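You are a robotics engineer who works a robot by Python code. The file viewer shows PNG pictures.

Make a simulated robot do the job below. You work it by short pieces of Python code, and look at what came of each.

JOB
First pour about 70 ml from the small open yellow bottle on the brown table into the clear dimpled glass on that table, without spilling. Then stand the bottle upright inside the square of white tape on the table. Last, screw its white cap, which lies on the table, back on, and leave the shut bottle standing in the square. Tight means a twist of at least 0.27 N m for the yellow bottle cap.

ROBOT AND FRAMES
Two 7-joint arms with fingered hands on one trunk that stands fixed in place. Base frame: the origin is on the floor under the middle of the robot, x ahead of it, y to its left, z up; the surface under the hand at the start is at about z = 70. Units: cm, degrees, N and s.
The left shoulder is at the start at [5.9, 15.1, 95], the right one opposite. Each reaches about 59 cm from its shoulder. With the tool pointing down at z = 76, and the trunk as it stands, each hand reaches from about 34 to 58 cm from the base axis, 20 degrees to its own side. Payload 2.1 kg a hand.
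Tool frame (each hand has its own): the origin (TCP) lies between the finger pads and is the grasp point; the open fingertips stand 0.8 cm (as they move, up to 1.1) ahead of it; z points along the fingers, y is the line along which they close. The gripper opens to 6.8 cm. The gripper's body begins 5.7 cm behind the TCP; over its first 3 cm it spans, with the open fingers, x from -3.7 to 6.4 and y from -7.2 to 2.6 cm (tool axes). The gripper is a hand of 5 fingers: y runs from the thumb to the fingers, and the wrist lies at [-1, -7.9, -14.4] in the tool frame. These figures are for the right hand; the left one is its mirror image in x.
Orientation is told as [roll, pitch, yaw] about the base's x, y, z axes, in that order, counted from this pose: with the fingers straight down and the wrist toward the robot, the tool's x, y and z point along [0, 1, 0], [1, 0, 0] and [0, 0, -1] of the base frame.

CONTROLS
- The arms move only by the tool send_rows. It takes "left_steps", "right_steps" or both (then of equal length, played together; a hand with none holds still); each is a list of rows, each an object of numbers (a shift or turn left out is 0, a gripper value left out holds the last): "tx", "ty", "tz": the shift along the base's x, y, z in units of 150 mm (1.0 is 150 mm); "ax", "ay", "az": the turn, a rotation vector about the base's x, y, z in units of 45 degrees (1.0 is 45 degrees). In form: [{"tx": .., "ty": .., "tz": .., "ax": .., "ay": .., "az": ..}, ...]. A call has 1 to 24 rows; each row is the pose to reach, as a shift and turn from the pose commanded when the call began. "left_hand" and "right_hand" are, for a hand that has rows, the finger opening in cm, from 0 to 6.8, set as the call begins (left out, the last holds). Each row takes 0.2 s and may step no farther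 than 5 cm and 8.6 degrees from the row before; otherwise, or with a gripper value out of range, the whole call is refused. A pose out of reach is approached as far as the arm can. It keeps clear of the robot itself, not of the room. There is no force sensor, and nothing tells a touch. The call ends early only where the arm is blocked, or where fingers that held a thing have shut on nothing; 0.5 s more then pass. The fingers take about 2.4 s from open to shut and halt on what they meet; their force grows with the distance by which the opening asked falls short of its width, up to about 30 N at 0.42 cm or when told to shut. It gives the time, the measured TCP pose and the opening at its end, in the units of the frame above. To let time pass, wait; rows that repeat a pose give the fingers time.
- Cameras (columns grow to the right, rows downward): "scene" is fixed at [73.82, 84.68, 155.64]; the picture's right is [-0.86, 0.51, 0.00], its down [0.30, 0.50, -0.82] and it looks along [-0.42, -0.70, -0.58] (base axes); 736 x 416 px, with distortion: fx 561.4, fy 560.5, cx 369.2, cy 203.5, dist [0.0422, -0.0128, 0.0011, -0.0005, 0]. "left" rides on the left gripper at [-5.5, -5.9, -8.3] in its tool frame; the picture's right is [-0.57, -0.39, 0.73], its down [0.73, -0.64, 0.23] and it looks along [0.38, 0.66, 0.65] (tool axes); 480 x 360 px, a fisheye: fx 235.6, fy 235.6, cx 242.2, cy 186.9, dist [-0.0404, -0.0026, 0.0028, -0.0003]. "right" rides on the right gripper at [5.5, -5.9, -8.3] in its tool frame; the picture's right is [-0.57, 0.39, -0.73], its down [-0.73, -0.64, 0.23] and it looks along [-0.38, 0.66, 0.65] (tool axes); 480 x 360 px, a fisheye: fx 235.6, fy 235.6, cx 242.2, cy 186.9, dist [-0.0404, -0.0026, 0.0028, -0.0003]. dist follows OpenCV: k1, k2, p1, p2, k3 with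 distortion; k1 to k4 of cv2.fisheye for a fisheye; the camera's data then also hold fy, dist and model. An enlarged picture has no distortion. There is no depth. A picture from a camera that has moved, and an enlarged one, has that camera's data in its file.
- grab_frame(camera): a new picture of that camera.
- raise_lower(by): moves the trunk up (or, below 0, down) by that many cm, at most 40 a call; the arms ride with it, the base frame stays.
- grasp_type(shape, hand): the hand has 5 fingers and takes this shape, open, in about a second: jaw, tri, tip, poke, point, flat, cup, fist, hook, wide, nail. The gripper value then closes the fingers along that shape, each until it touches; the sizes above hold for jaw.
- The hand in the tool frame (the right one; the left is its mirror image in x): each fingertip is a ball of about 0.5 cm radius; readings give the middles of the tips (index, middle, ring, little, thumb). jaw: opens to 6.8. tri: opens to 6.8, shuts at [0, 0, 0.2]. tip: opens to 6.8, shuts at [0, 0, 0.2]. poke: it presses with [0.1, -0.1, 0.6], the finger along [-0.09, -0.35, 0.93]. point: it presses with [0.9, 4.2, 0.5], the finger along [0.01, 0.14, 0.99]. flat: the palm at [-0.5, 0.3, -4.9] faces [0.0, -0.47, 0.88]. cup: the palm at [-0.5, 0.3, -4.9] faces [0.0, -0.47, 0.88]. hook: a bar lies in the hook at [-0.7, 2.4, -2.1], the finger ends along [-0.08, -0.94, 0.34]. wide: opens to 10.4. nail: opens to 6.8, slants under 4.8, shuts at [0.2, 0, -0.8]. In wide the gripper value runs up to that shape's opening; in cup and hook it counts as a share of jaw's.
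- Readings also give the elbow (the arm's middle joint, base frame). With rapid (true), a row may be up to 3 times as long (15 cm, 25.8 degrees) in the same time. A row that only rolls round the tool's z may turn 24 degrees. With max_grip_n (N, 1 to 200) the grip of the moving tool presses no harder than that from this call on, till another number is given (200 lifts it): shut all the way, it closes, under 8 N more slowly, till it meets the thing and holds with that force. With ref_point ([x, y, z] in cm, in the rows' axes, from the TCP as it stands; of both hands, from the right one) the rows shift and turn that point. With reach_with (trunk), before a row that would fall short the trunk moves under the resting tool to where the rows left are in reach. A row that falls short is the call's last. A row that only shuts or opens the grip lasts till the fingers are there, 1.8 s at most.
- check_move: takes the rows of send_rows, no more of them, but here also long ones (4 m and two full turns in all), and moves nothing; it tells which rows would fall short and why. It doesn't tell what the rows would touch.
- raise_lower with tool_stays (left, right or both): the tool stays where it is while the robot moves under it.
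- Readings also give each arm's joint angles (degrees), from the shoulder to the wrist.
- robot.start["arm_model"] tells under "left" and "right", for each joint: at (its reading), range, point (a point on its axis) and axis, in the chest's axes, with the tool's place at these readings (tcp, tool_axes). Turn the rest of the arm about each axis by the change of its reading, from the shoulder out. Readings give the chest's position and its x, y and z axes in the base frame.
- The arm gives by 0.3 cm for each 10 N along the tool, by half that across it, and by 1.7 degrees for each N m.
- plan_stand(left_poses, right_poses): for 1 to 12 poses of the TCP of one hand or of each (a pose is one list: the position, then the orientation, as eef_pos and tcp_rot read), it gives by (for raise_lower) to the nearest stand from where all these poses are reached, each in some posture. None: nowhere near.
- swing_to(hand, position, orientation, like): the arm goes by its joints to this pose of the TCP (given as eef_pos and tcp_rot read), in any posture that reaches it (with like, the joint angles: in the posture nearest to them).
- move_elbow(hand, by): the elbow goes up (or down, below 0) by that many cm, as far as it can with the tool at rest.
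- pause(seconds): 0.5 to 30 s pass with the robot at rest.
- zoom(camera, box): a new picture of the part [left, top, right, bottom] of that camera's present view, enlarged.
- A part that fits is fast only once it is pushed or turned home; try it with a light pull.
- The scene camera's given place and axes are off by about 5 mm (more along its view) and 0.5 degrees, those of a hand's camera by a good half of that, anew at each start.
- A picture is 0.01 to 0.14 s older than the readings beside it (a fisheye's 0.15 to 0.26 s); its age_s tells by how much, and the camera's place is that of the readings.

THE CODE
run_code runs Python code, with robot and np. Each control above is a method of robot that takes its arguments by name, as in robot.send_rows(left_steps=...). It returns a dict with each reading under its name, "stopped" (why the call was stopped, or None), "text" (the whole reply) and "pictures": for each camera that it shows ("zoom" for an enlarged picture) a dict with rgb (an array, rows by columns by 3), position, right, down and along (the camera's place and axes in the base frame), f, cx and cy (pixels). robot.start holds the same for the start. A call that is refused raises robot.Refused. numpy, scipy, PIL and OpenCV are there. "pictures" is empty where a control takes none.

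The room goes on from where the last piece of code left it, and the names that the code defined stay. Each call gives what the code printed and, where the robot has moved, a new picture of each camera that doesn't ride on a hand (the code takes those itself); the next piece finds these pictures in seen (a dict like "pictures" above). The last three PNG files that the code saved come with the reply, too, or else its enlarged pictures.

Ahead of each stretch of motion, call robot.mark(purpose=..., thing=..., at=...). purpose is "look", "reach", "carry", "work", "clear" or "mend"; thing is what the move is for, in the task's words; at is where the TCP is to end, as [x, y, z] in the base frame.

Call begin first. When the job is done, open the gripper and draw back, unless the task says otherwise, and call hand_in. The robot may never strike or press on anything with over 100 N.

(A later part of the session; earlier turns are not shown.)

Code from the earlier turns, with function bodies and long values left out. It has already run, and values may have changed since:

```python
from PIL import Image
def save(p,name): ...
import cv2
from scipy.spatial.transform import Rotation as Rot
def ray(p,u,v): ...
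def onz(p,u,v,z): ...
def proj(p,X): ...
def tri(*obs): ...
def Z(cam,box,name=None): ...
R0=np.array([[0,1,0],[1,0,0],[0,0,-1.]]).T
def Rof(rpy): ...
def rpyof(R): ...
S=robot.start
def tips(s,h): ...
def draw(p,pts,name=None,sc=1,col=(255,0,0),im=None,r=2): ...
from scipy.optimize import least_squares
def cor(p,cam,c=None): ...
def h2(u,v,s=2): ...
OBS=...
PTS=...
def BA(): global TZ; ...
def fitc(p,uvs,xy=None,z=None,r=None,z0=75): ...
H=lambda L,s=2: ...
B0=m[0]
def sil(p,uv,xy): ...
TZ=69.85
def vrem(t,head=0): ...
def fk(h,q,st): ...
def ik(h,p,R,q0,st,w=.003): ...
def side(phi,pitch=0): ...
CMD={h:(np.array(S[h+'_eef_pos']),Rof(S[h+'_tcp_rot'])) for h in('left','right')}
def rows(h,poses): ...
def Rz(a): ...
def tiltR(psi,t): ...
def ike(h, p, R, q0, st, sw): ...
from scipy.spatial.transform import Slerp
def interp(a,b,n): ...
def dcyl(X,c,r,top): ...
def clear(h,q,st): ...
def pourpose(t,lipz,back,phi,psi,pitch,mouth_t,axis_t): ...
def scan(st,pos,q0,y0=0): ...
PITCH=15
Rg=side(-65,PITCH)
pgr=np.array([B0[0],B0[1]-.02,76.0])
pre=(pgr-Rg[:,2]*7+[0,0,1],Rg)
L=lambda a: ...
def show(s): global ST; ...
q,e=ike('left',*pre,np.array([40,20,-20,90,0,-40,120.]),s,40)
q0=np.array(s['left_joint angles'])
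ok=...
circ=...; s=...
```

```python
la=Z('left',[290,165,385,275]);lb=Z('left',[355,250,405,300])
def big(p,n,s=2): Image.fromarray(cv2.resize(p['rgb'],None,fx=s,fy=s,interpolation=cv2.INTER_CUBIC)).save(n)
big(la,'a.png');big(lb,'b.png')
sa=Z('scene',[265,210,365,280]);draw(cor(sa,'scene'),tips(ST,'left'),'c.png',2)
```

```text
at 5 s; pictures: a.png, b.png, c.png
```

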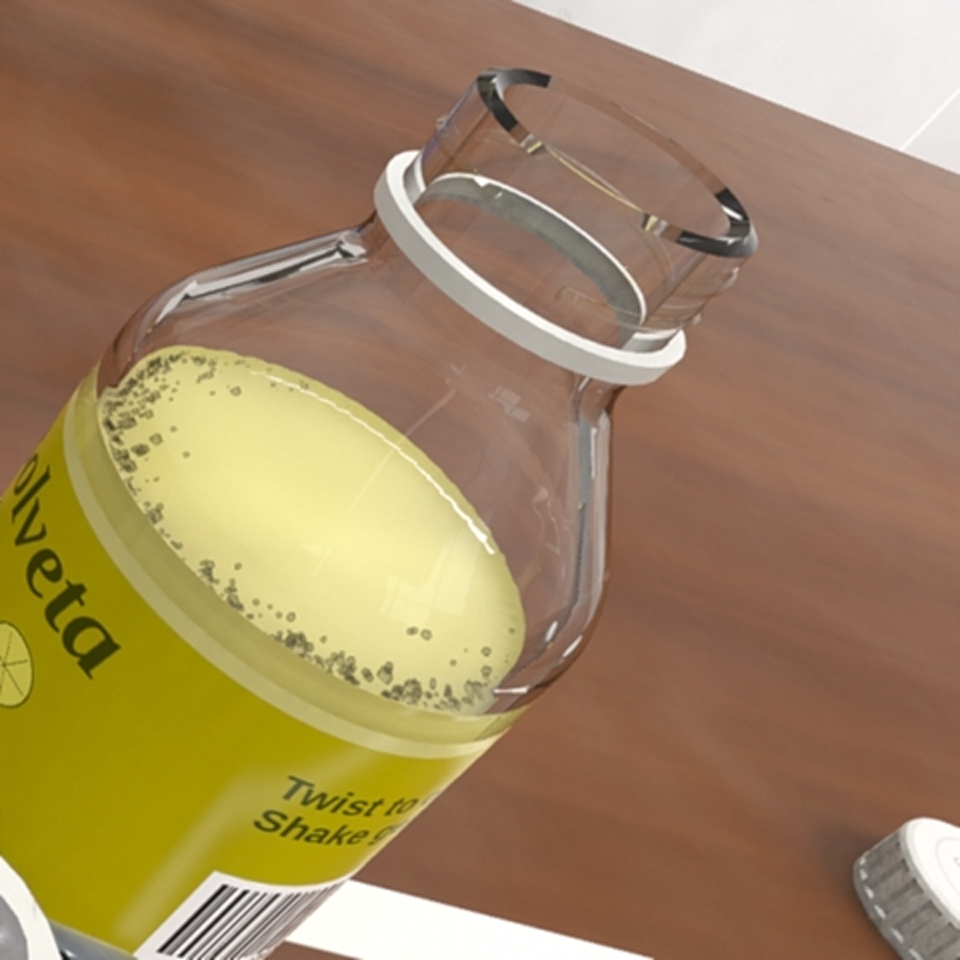

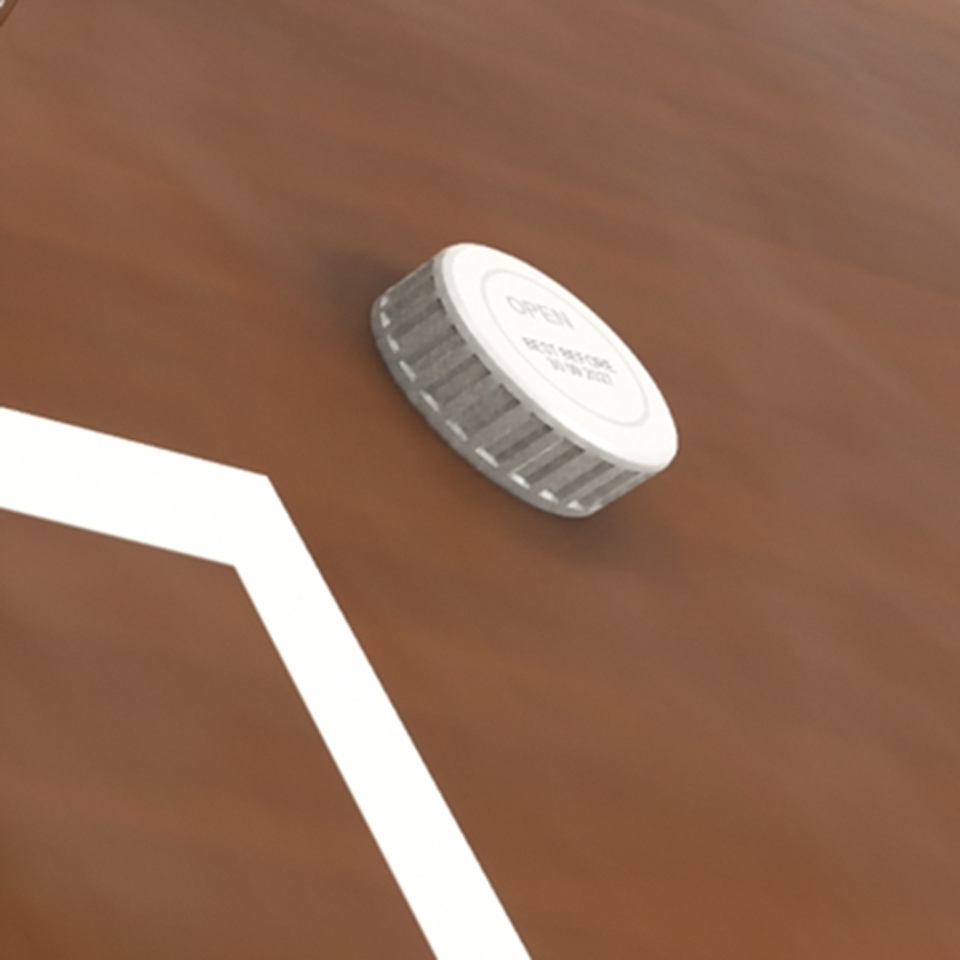

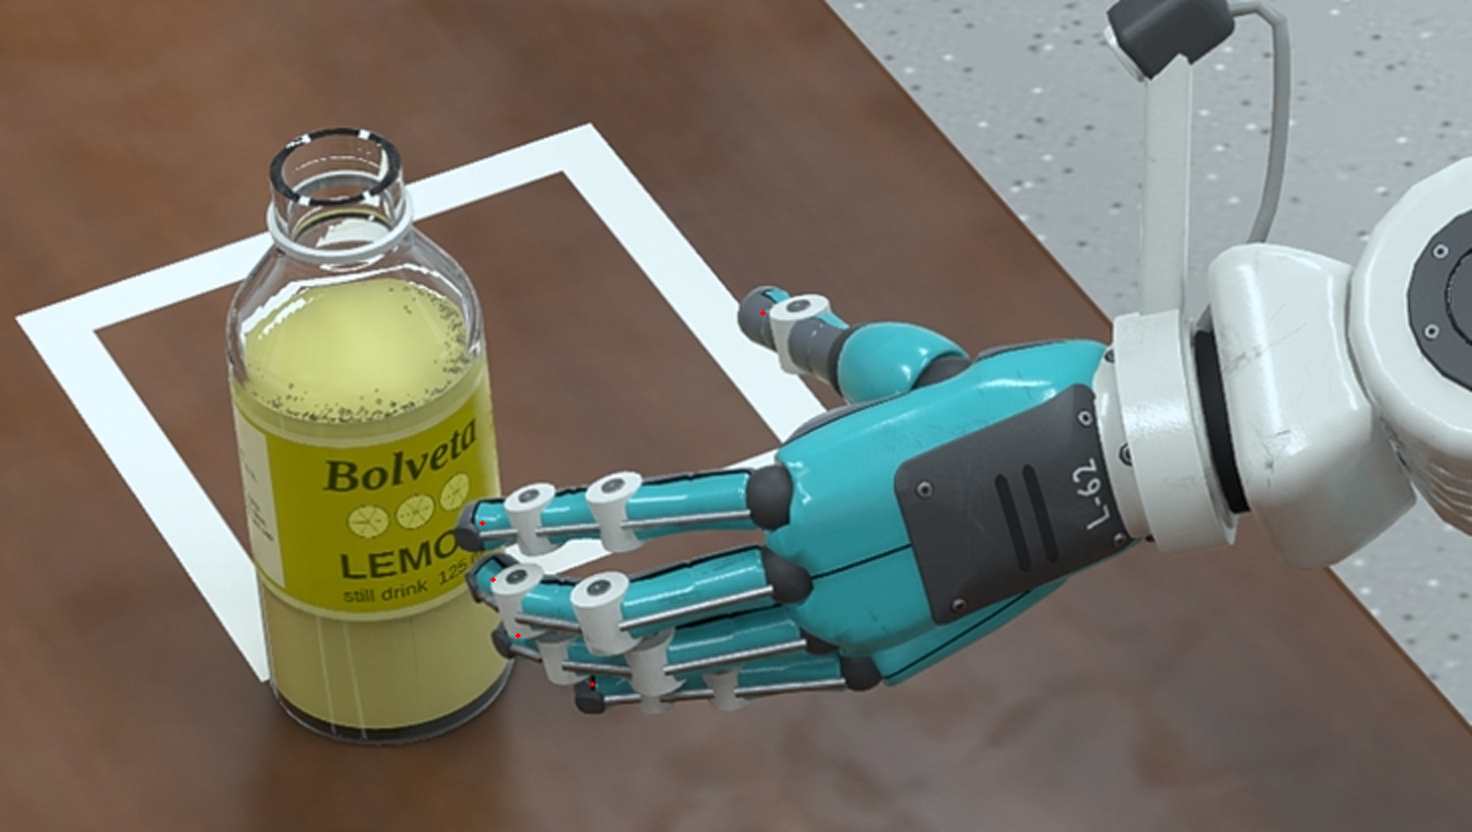

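```python
mpts=H([(477,85),(500,68),(550,74),(640,120),(730,190),(756,240),(735,258),(680,244),(600,198),(525,150)])
m=fitc(cor(la,'left'),mpts,r=1.19,z0=82);print(m)
uv=proj(cor(la,'left'),[*m[0],m[1]])[0]
OBS+=[('left',la,tuple(uv),'mouth',2.5),('left',lb,h2(267,476),'tA',4),('left',lb,h2(563,346),'cap',5)]
tl=tips(ST,'left');OBS+=[('scene',sa,h2(765,316),tl[4],3),('scene',sa,h2(483,524),tl[0],3)]
_=BA()
p=cor(la,'left');m=fitc(p,mpts,r=1.19,z0=82);print(m)
print('liq',fitc(p,H([(98,410),(115,480),(180,565),(280,645),(380,698),(450,715)]),xy=m[0],z0=78))
print('labeltop',fitc(p,H([(78,410),(95,490),(170,585),(280,672),(380,725),(460,743)]),xy=m[0],z0=78))
print([sil(p,h2(*a),m[0]) for a in [(50,435),(440,795),(608,500),(280,243),(120,330),(575,665)]])
```

```text
(array([41.29, -7.66]), np.float64(82.34), 1.19, np.float64(0.068))
scene [-0.23  0.36 -0.14  0.05 -0.17  0.15]
left [-0.09  0.15 -0.1   0.33  0.16 -0.12]
right [ 0.17 -0.01 -0.22  0.21  0.    0.24]
tA [ 43.91 -21.51  70.16] [0.08 0.1  0.1 ]
tB [ 30.95 -21.39  70.16] [0.07 0.1  0.1 ]
tC [31.04 -8.51 70.16] [0.07 0.08 0.1 ]
cap [ 45.76 -25.91  71.36] [0.08 0.11 0.12]
mouth [41.52 -7.74 82.19] [0.06 0.06 0.06]
glass [32.31 21.28 78.6 ] [0.1  0.12 0.17]
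table 70.1621642362549 0.09711680734621655 cost 14.019376796276422 95
(array([41.3 , -7.55]), np.float64(82.28), 1.19, np.float64(0.07))
liq (array([41.3 , -7.55]), np.float64(78.18), np.float64(2.2), np.float64(0.044))
labeltop (array([41.3 , -7.55]), np.float64(78.08), np.float64(2.364), np.float64(0.045))
[(np.float64(2.26), np.float64(77.15)), (np.float64(2.32), np.float64(76.89)), (np.float64(1.63), np.float64(80.0)), (np.float64(1.6), np.float64(80.12)), (np.float64(2.28), np.float64(78.56)), (np.float64(2.3), np.float64(78.73))]
at 5 s; pictures: none, as the robot has not moved
```

```python
def ease(a,b,n):
    t=np.arange(1,n+1)/n;t=.5*t+.5*(3*t*t-2*t**3)
    sl=Slerp([0,1],Rot.from_matrix([a[1],b[1]]));return [(a[0]+(b[0]-a[0])*u,sl(min(u,1)).as_matrix()) for u in t]
def send(h,poses,grip=None,quiet=False,**kw):
    global ST
    a={h+'_steps':rows(h,poses)}
    if grip is not None:a[h+'_hand']=grip
    s=robot.send_rows(**a,**kw);ST=s
    if s['stopped'] is None: CMD[h]=poses[-1]
    else: print(s['text'])
    e=np.array(s[h+'_eef_pos'])-poses[-1][0];er=Rot.from_matrix(Rof(s[h+'_tcp_rot'])@poses[-1][1].T).as_rotvec(degrees=True)
    print(h,s[h+'_eef_pos'],s[h+'_tcp_rot'],'w',s[h+'_gripper_width'],'err',e.round(2),er.round(1),'q',s[h+'_joint angles'],'el',s[h+'_elbow'],'t',s['clock'])
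    ex={k:v for k,v in s.items() if k not in S}
    if ex: print(ex)
    return s
pgr=np.array([41.5,-7.72,76.2])+np.array([np.cos(np.radians(-65)),np.sin(np.radians(-65)),0])*.25
robot.mark(purpose='reach',thing='yellow bottle',at=L(pgr))
s=send('left',ease(CMD['left'],(pgr,Rg),6))
s=send('left',[CMD['left']],grip=0)
print(s['left_fingertips']);SG=s
l2=robot.grab_frame(camera='left')['pictures']['left'];big(l2,'a.png',3)
sa2=Z('scene',[250,210,350,280]);draw(cor(sa2,'scene'),np.r_[tips(ST,'left'),circ(PTS['mouth'],1.19,PTS['mouth'][2]),circ(PTS['mouth'],2.37,TZ)],'b.png',2)
```

```text
left [41.42, -7.96, 76.16] [-74.8, 0.4, 25.0] w 6.76 err [-0.19 -0.01 -0.04] [ 0.   0.4 -0. ] q [28.2, 8.3, -51.5, 84.5, -37.2, -25.8, 141.3] el [14.49, 16.24, 81.17] t 6.7
{"left joints allow a turn about the tool's z of": [10.0, -160.0]}
left [41.47, -7.92, 76.21] [-74.8, 0.1, 25.1] w 3.3 err [-0.14  0.03  0.01] [0.1 0.2 0.1] q [28.3, 8.3, -51.5, 84.5, -37.4, -25.8, 141.3] el [14.49, 16.24, 81.17] t 8.4
{"left joints allow a turn about the tool's z of": [10.0, -160.0]}
[[-0.11, 2.54, 0.19], [0.7, 2.45, 0.19], [1.87, 2.72, 0.09], [2.9, 2.18, -0.78], [0.03, -2.36, 0.13]]
at 8 s; pictures: scene, a.png, b.png
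```

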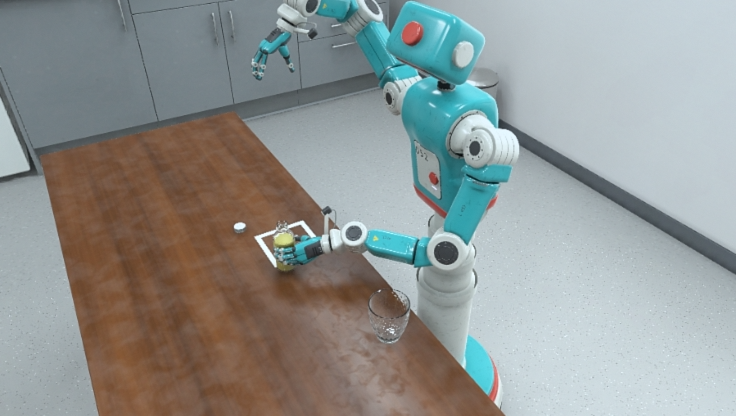

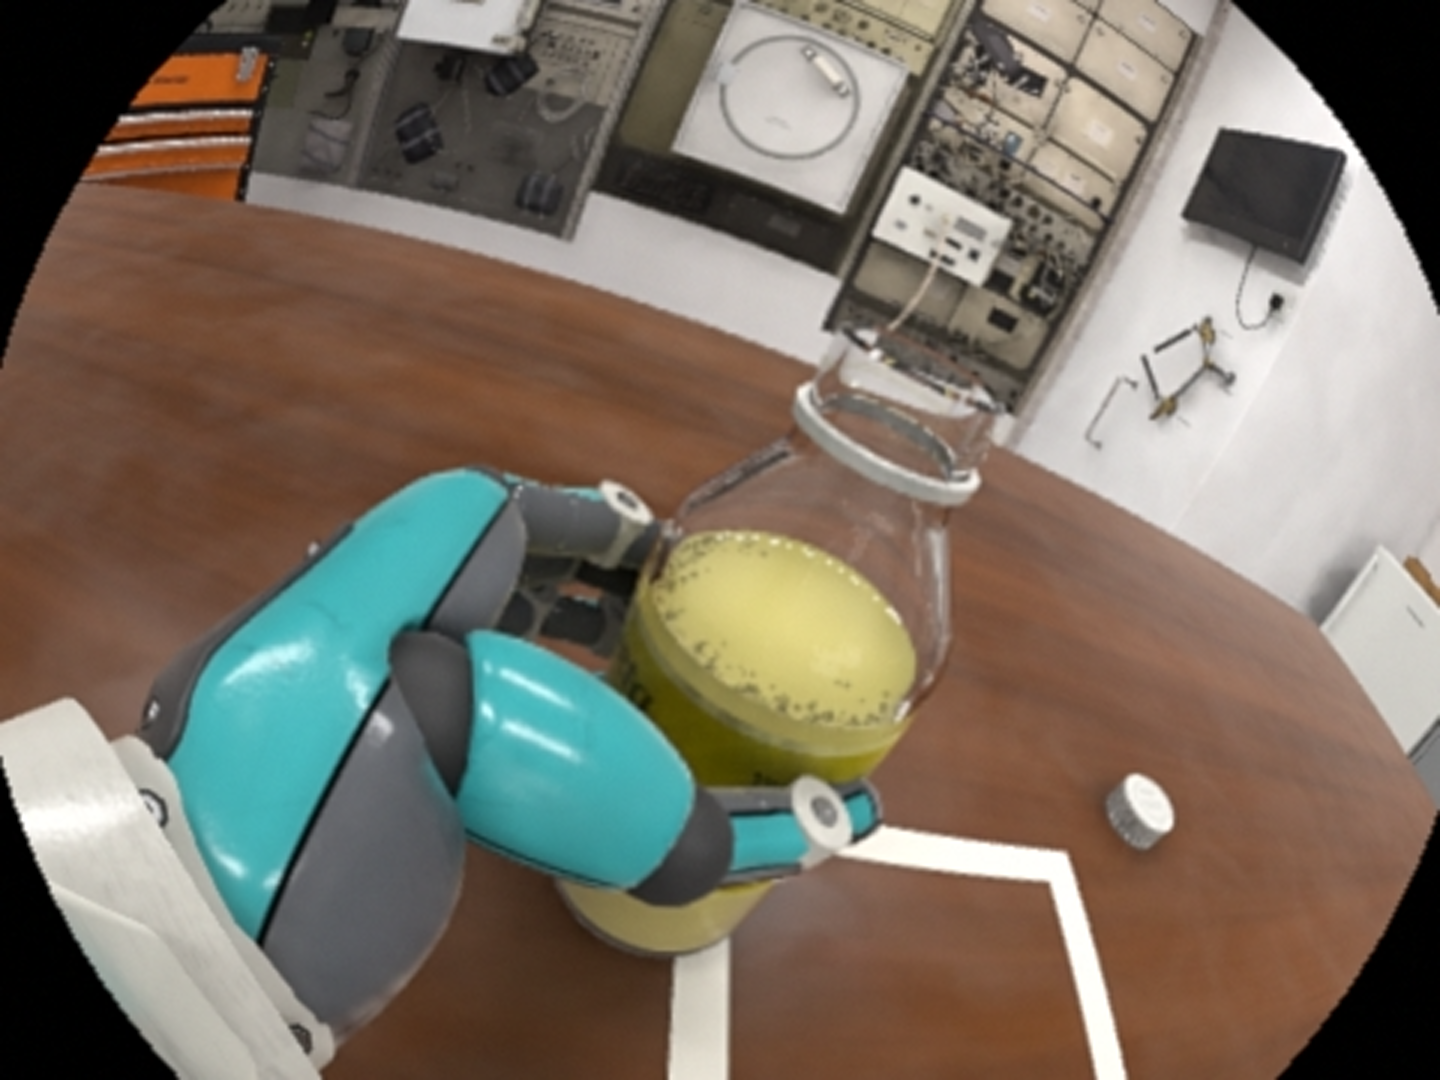

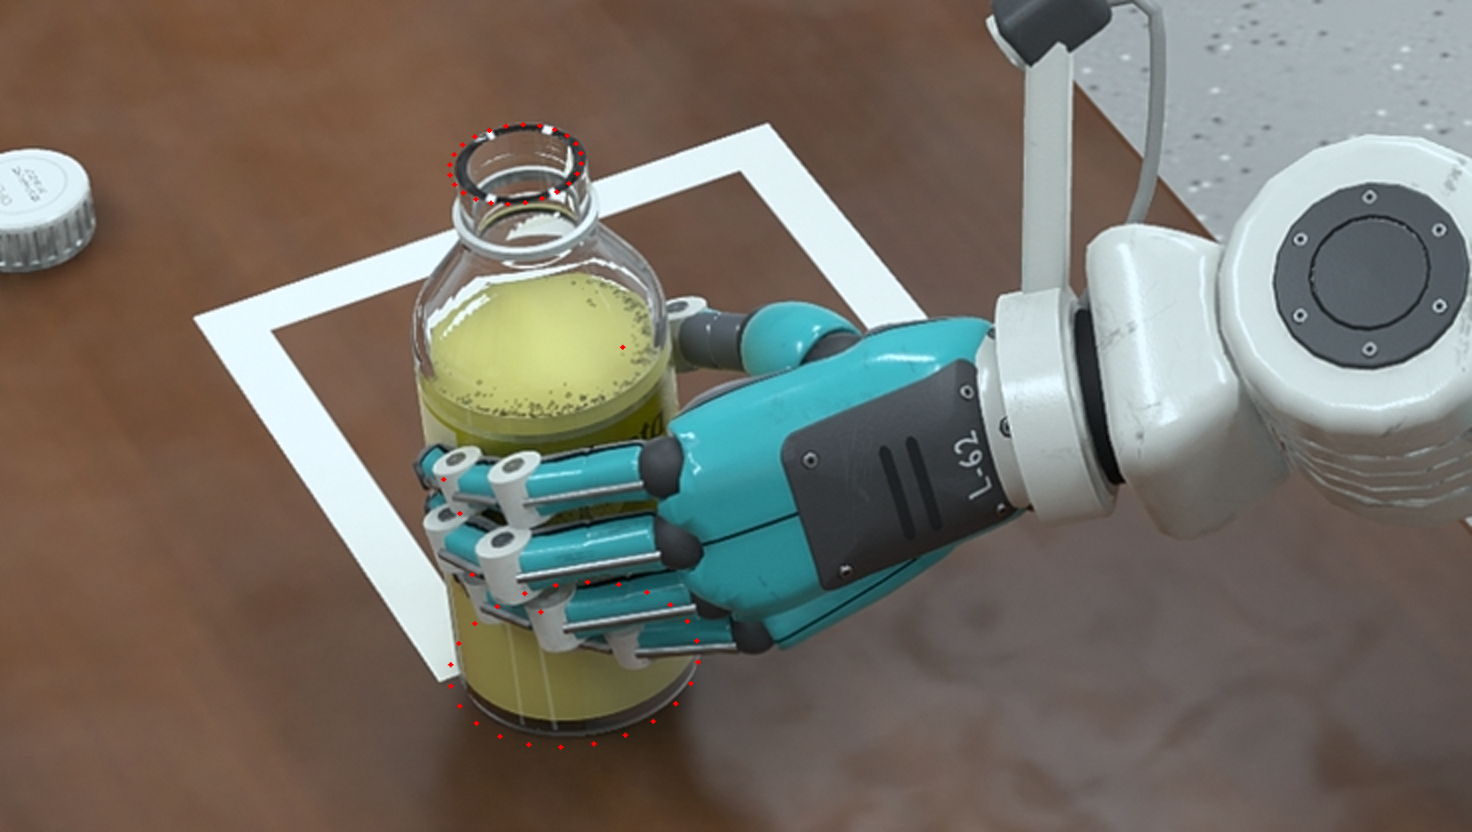

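```python
from scipy.interpolate import PchipInterpolator
ref_neck=Z('left',[255,100,345,185]);ref_base=Z('left',[175,255,275,330]);ref_all=Z('left',[170,100,350,325])
Rm=Rof(SG['left_tcp_rot']);MT=Rm.T@(PTS['mouth']-SG['left_eef_pos']);AX=Rm.T@np.array([0,0,1.]);print(MT,AX)
G=PTS['glass'].copy()
def spline(W,ts,n):
    R1=W[0][1];Y=np.array([np.r_[p,Rot.from_matrix(R@R1.T).as_rotvec()] for p,R in W])
    f=PchipInterpolator(np.r_[-1,ts,ts[-1]+1],np.r_[Y[:1],Y,Y[-1:]])
    return [(y[:3],Rot.from_rotvec(y[3:]).as_matrix()@R1) for y in f(np.arange(1,n+1)/n*ts[-1])]
def steps(h,P):
    Q=[CMD[h]]+P;return np.array([[np.linalg.norm(b[0]-a[0]),np.degrees(Rot.from_matrix(b[1]@a[1].T).magnitude())] for a,b in zip(Q,Q[1:])])
oh=np.array([0,2,4,6,8.5,9.25,9.9,10.55,10.8,12.1]);orr=np.array([2.37,2.37,2.37,2.37,2.37,2.15,1.75,1.3,1.3,1.19])
def bpts(M,a,hs=oh,rs=orr,n=24):
    u=np.cross(a,[.3,.5,.1]);u/=np.linalg.norm(u);v=np.cross(a,u);t=np.linspace(0,2*np.pi,n,endpoint=False)
    return np.concatenate([M+a*(h-12.1)+r*(np.outer(np.cos(t),u)+np.outer(np.sin(t),v)) for h,r in zip(hs,rs)])
HB=np.array([[x,y,z] for x in(-1.6,1,3.8) for y in(-4,-2,0,2,4) for z in(-8.5,-4,.7)]+[[-7,-7.4,-8.3],[-7,-6,-6.5]])
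def gclear(P): return np.array([[dcyl(p+bpts(MT,AX)@R.T,G,4,G[2]),dcyl(p+HB@R.T,G,4,G[2])] for p,R in P]).round(1).T
PSI,PHI=-95,-55
def pp(t,z,back=1.3): return pourpose(t,z,back,PHI,PSI,PITCH,MT,0)
W=[CMD['left'],(pgr+[0,.5,4],side(-64,15)),(np.array([40.5,4,87]),side(-58,15)),(np.array([37.5,20,88.]),tiltR(PSI,10)@side(-52,15)),pp(50,85.2)]
P1=spline(W,np.array([0,4,9,15,24.]),24)
print(steps('left',P1).round(1).T);print(gclear(P1));print(robot.check_move(left_steps=rows('left',P1))['text'])
P2=[pp(t,z) for t,z in[(60,83.5),(70,82),(80,81.3),(89,80.8)]];print(gclear(P2))
print(robot.check_move(left_steps=rows('left',P1[1::2]+P2))['text'])
big(ref_neck,'a.png');big(ref_base,'b.png');big(ref_all,'c.png')
```

```text
[-5.73   0.116 -1.707] [-0.965 -0.002 -0.262]
[[0.4 1.  1.3 1.3 1.7 2.7 3.2 3.3 2.8 2.7 3.1 3.2 3.  2.5 1.9 1.5 1.5 1.6 1.6 1.5 1.3 1.1 0.7 0.3]
 [0.1 0.2 0.3 0.4 0.7 1.2 1.4 1.4 1.3 1.3 1.7 2.1 2.4 2.4 2.4 3.2 4.7 5.6 6.1 6.1 5.6 4.6 3.1 1.1]]
[[24.1 24.  23.9 23.7 22.8 20.8 18.1 15.3 12.8 10.3  7.6  5.2  3.7  3.2  3.1  2.8  2.2  1.4  1.4  2.   2.3  2.3  2.2  2.1]
 [17.2 17.1 16.9 16.7 15.9 14.1 12.2 10.4  9.   8.   7.7  6.9  6.4  5.4  5.2  4.9  4.2  3.4  2.4  1.9  2.2  1.9  2.   1.7]]
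every row is in reach
left fingertips at the last pose, as now bent (base frame): [[35.0, 28.4, 83.2], [34.9, 29.1, 82.8], [34.8, 30.2, 82.5], [33.9, 31.3, 82.4], [31.1, 26.8, 80.7]]
[[2.  1.  1.  1.1]
 [0.8 1.3 1.8 2.1]]
every row is in reach
left fingertips at the last pose, as now bent (base frame): [[35.0, 28.3, 83.0], [34.9, 29.1, 83.2], [34.8, 30.2, 83.6], [33.9, 31.1, 84.1], [31.3, 28.7, 79.9]]
at 8 s; pictures: scene, a.png, b.png, c.png
```

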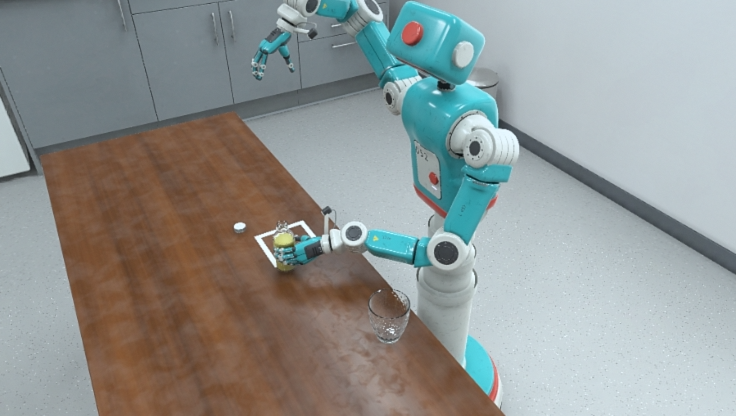

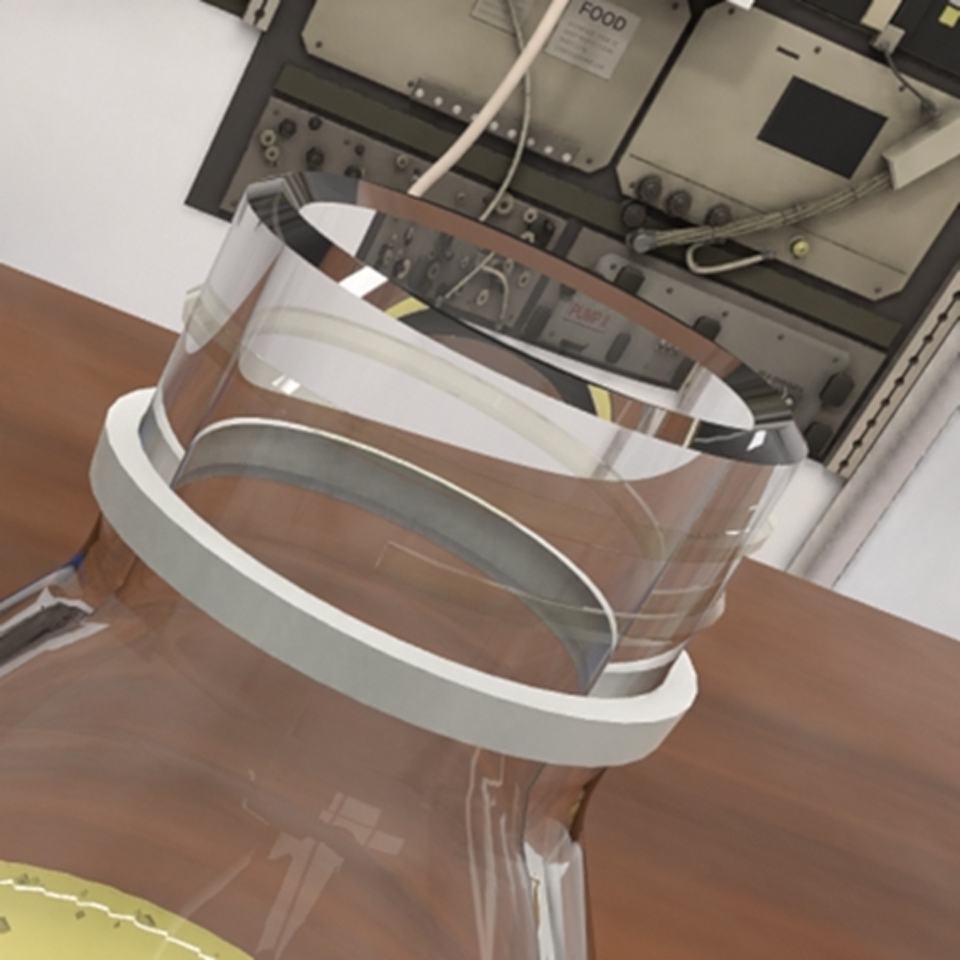

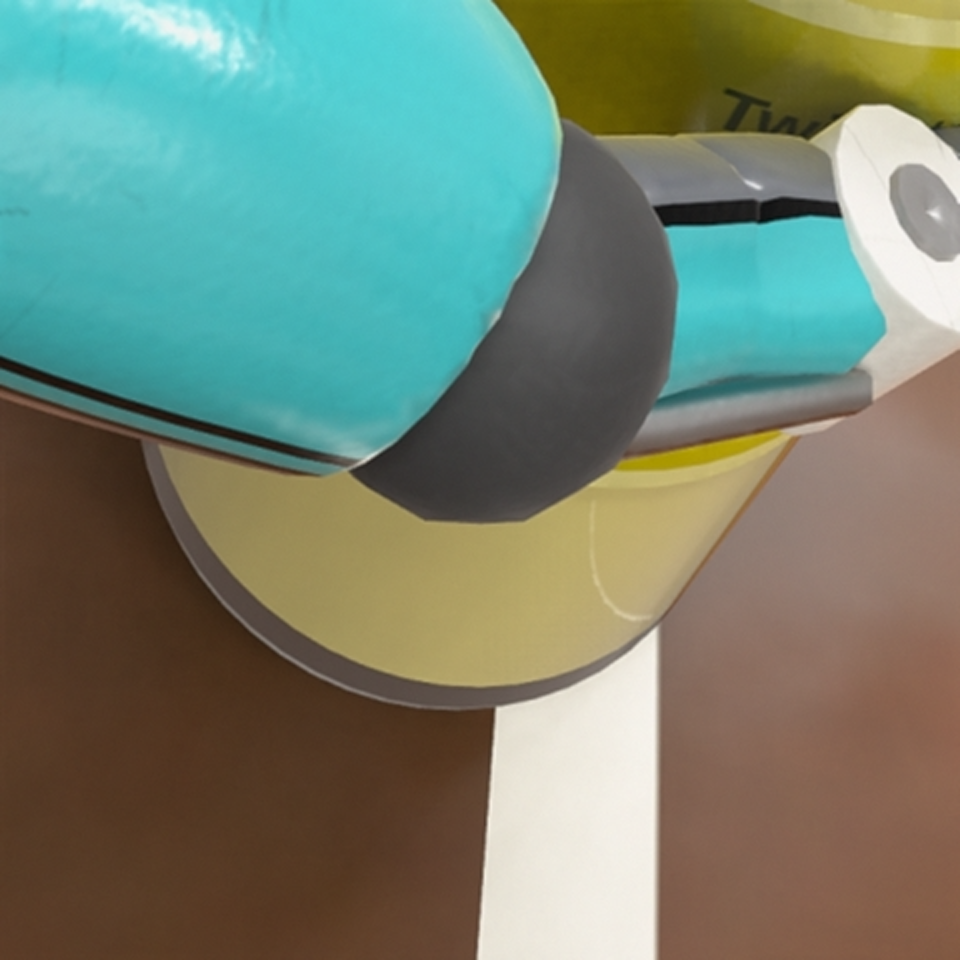

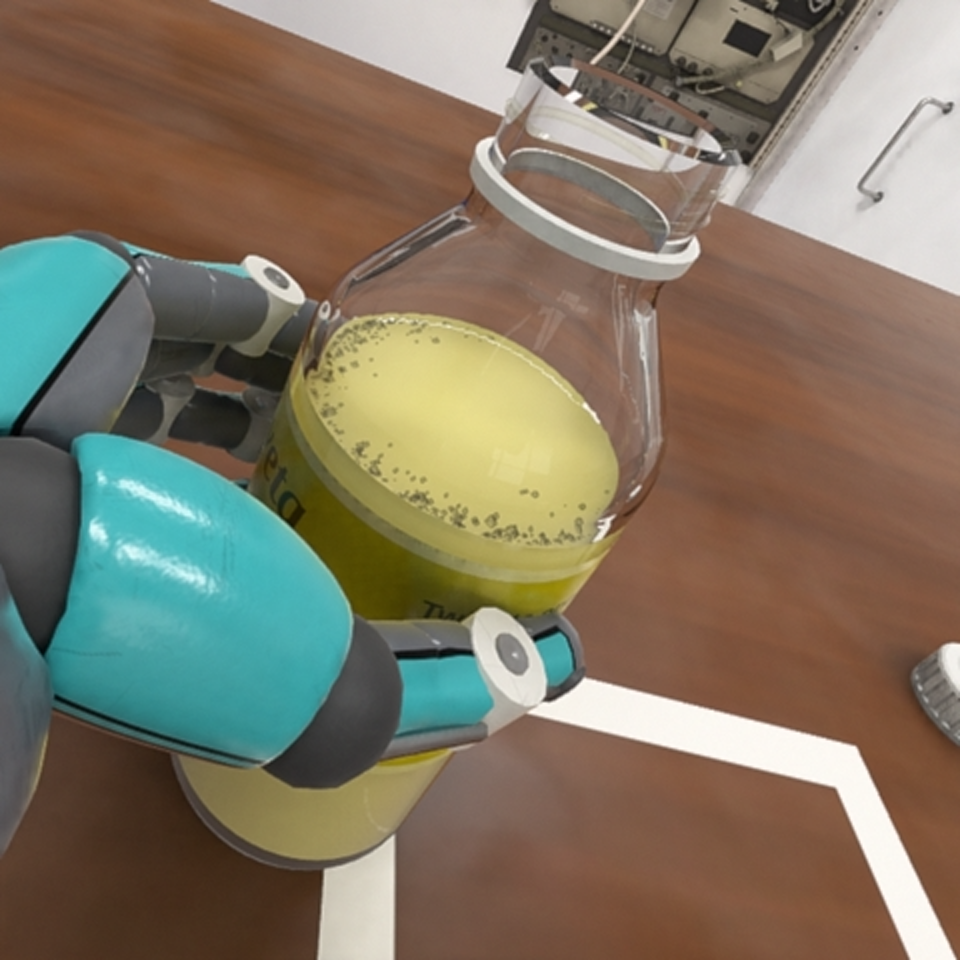

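```python
W=[CMD['left'],(pgr+[0,.5,4],side(-64,15)),(np.array([40.5,4.5,87.5]),side(-58,15)),(np.array([37.5,21.5,88.8]),tiltR(PSI,10)@side(-52,15)),pp(45,86.5)]
P1=spline(W,np.array([0,4,9,16,24.]),24)
print(steps('left',P1).max(0),gclear(P1).min(1))
robot.mark(purpose='carry',thing='yellow bottle to the glass',at=L(P1[-1][0]))
s=send('left',P1);print(s['left_fingertips'])
l3=robot.grab_frame(camera='left')['pictures']['left'];draw(cor(l3,'left'),circ(G,4,G[2]),'a.png',3)
def bnow(): R=Rof(ST['left_tcp_rot']);return np.array(ST['left_eef_pos'])+R@MT,R@AX
s3=Z('scene',[340,230,480,360]);draw(cor(s3,'scene'),np.r_[bpts(*bnow(),[0,12.1],[2.37,1.19]),circ(G,4,G[2])],'b.png',2)
a3=Z('left',[170,100,350,325]);big(a3,'c.png')
```

```text
[3.423 6.084] [2.  2.2]
left [32.73, 27.35, 82.95] [-37.8, -26.9, 26.0] w 2.96 err [-0.13 -0.07  0.04] [-0.3  0.   0.2] q [-54.7, 64.4, 35.7, 127.2, -18.8, -15.5, 120.5] el [-1.2, 35.46, 95.36] t 14.3
{"left joints allow a turn about the tool's z of": [300.0, -120.0]}
[[-0.56, 2.18, 0.3], [0.77, 2.28, 0.34], [1.99, 2.55, -0.02], [3.06, 2.05, -0.82], [0.35, -2.62, 0.19]]
at 14 s; pictures: scene, a.png, b.png, c.png
```

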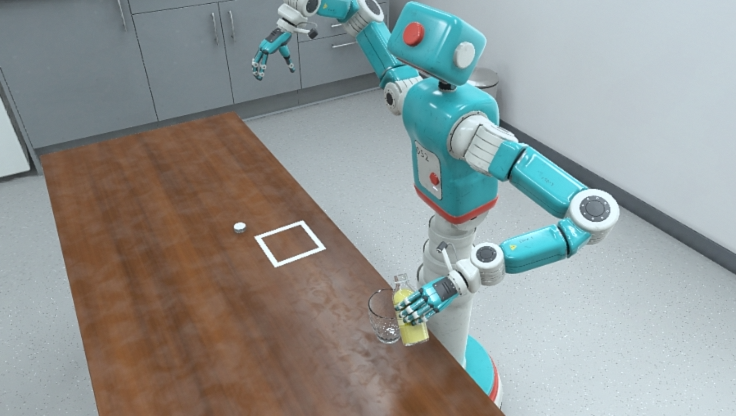

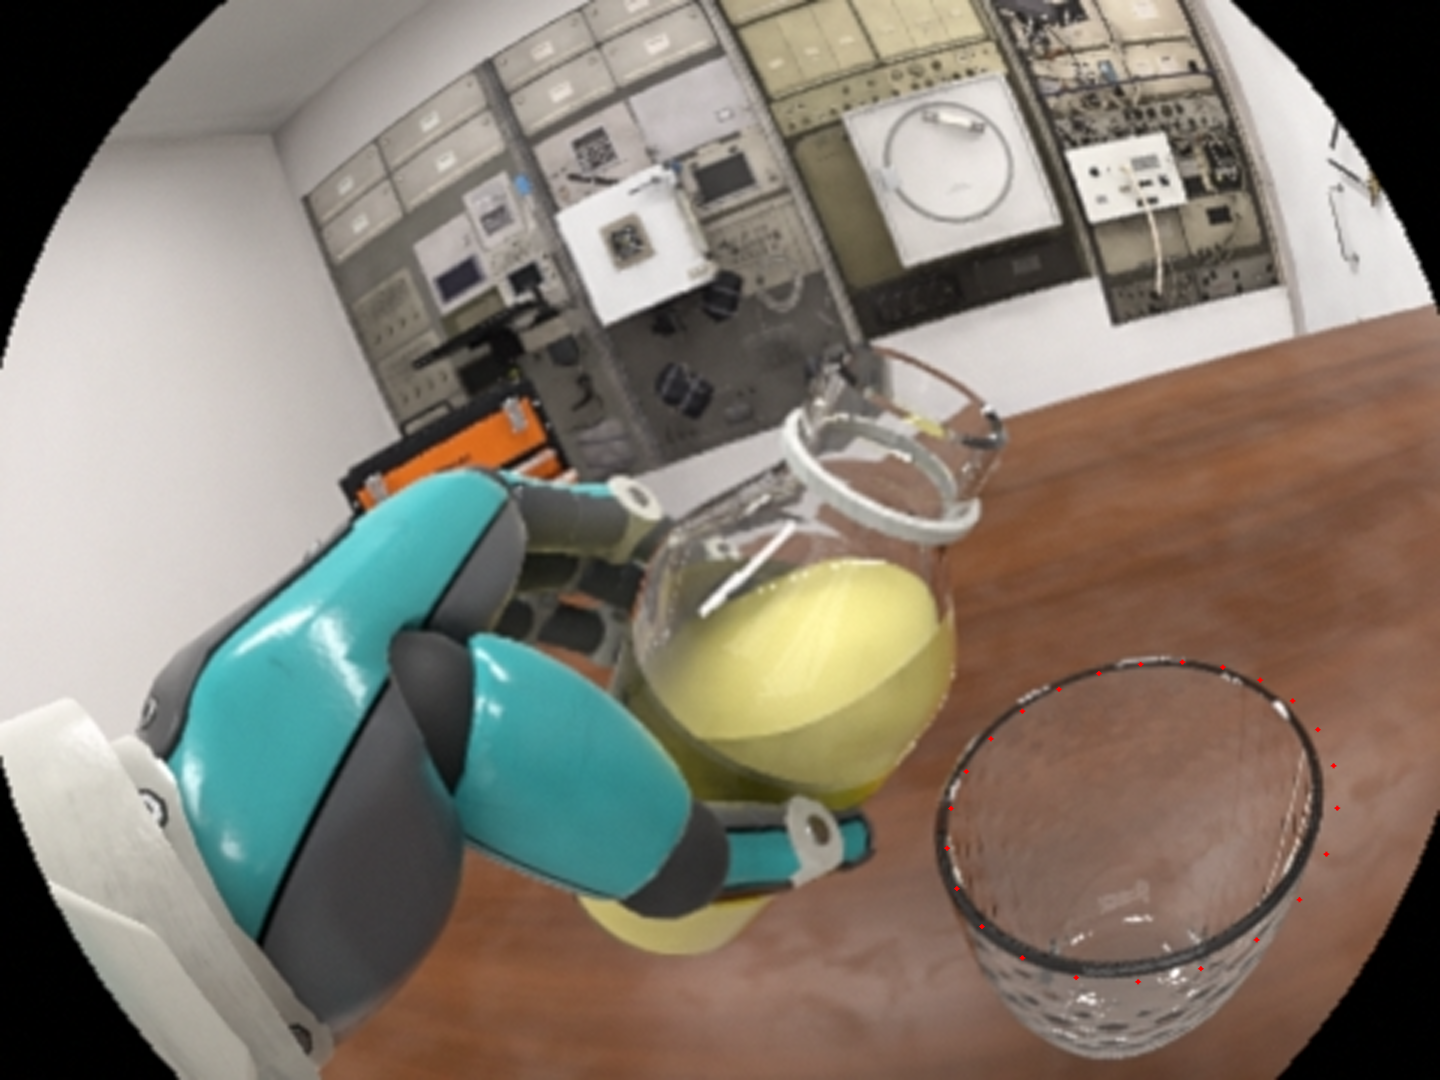

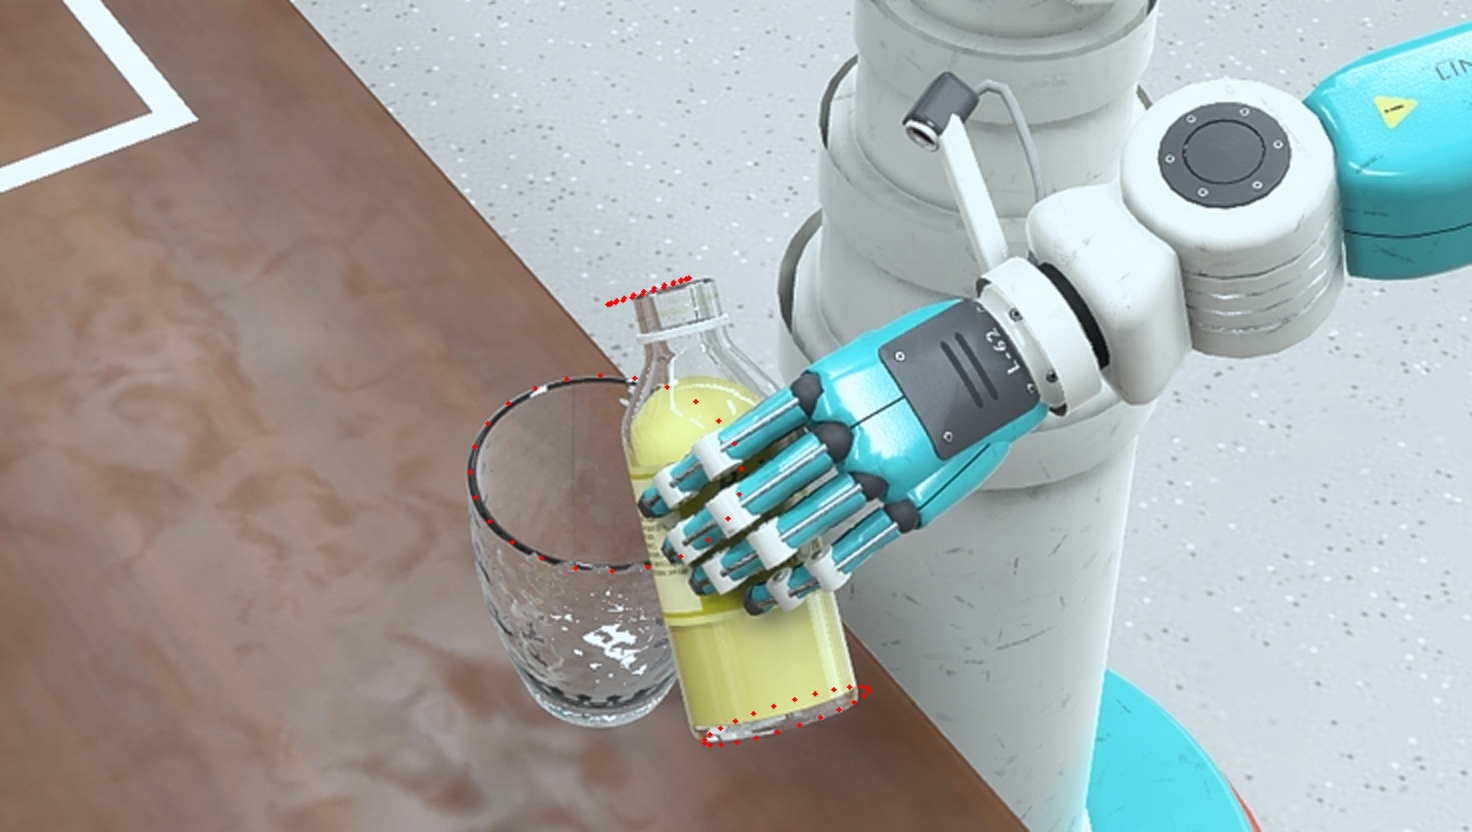

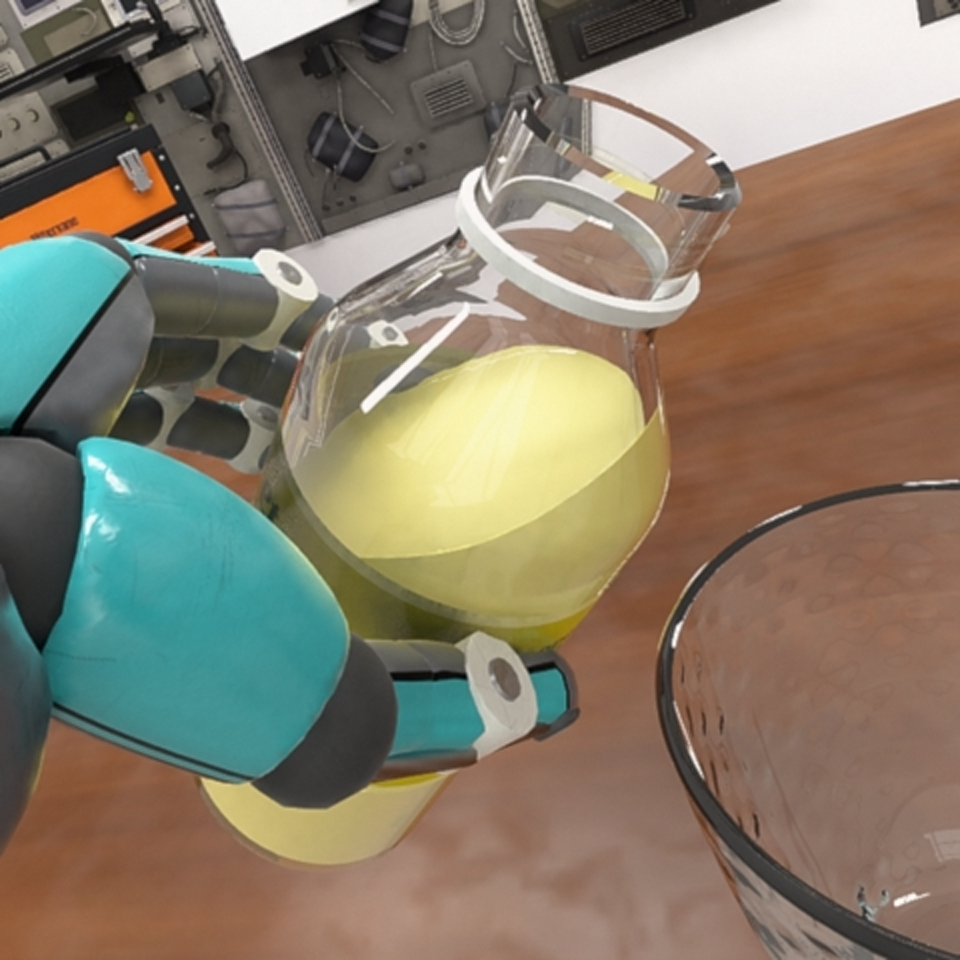

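```python
def cdist(p,uv,M,a,h,r):
    X=bpts(M,a,[h],[r],n=181);X=np.r_[X,X[:1]];U=proj(p,X);A=U[:-1];D=U[1:]-A;o=[]
    for q in np.array(uv):
        t=np.clip(((q-A)*D).sum(1)/((D*D).sum(1)+1e-12),0,1);d=np.linalg.norm(A+t[:,None]*D-q,axis=1);o.append(d.min())
    return np.array(o)*np.dot(M+a*(h-12.1)-p['position'],p['along'])/p['f']
def sdist(p,uv,M,a,r):
    o=[]
    for q in uv:
        c,d=ray(p,*q);n=np.cross(d,a);o.append(abs((M-c)@n)/np.linalg.norm(n)-r)
    return np.array(o)
def fitb(items,M0,a0):
    u=np.cross(a0,[1,.1,0]);u/=np.linalg.norm(u);v=np.cross(a0,u)
    def un(x): a=a0+x[3]*u+x[4]*v;return M0+x[:3],a/np.linalg.norm(a)
    def res(x):
        M,a=un(x);return np.concatenate([cdist(p,uv,M,a,h,r) if h is not None else sdist(p,uv,M,a,r) for p,uv,h,r in items])
    s=least_squares(res,np.zeros(5),x_scale=[1,1,1,.1,.1],diff_step=None);M,a=un(s.x)
    print('M',M.round(2),'a',a.round(3),'tilt',np.degrees(np.arccos(a[2])).round(1),'psi',np.degrees(np.arctan2(a[1],a[0])).round(1),'rms',np.sqrt((s.fun**2).mean()).round(3));return M,a
p=cor(ref_all,'left')
it0=[(p,H([(524,66),(545,57),(650,85),(742,160),(700,162),(600,120)]),12.1,1.19),(p,H([(472,180),(500,215),(560,250),(620,275),(665,280),(690,267)]),10.83,1.32),(p,H([(175,765),(205,825),(260,862),(320,869),(370,853)]),.1,2.36),(p,H([(430,783),(590,577),(275,415),(252,480)]),None,2.37)]
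print('at grasp');fitb(it0,PTS['mouth'],np.array([0,0,1.]))
p=cor(a3,'left')
it=[(p,H([(513,100),(545,84),(650,113),(741,197),(700,211),(600,181)]),12.1,1.19),(p,H([(458,215),(490,262),(550,302),(620,326),(660,326),(690,308)]),10.83,1.32),(p,H([(203,795),(230,840),(280,864),(330,866),(380,852)]),.1,2.36),(p,H([(430,805),(600,600),(278,440),(258,497)]),None,2.37)]
fitb(it,*bnow())
s3b=Z('scene',[385,265,425,300]);s3c=Z('scene',[395,320,435,355]);big(s3b,'a.png');big(s3c,'b.png')
g3=Z('left',[305,210,450,358]);big(g3,'c.png')
```

```text
at grasp
M [41.56 -7.68 82.03] a [0.003 0.017 1.   ] tilt 1.0 psi 78.7 rms 0.027
M [31.75 23.67 87.02] a [-0.131 -0.668  0.732] tilt 42.9 psi -101.1 rms 0.037
at 14 s; pictures: a.png, b.png, c.png
```

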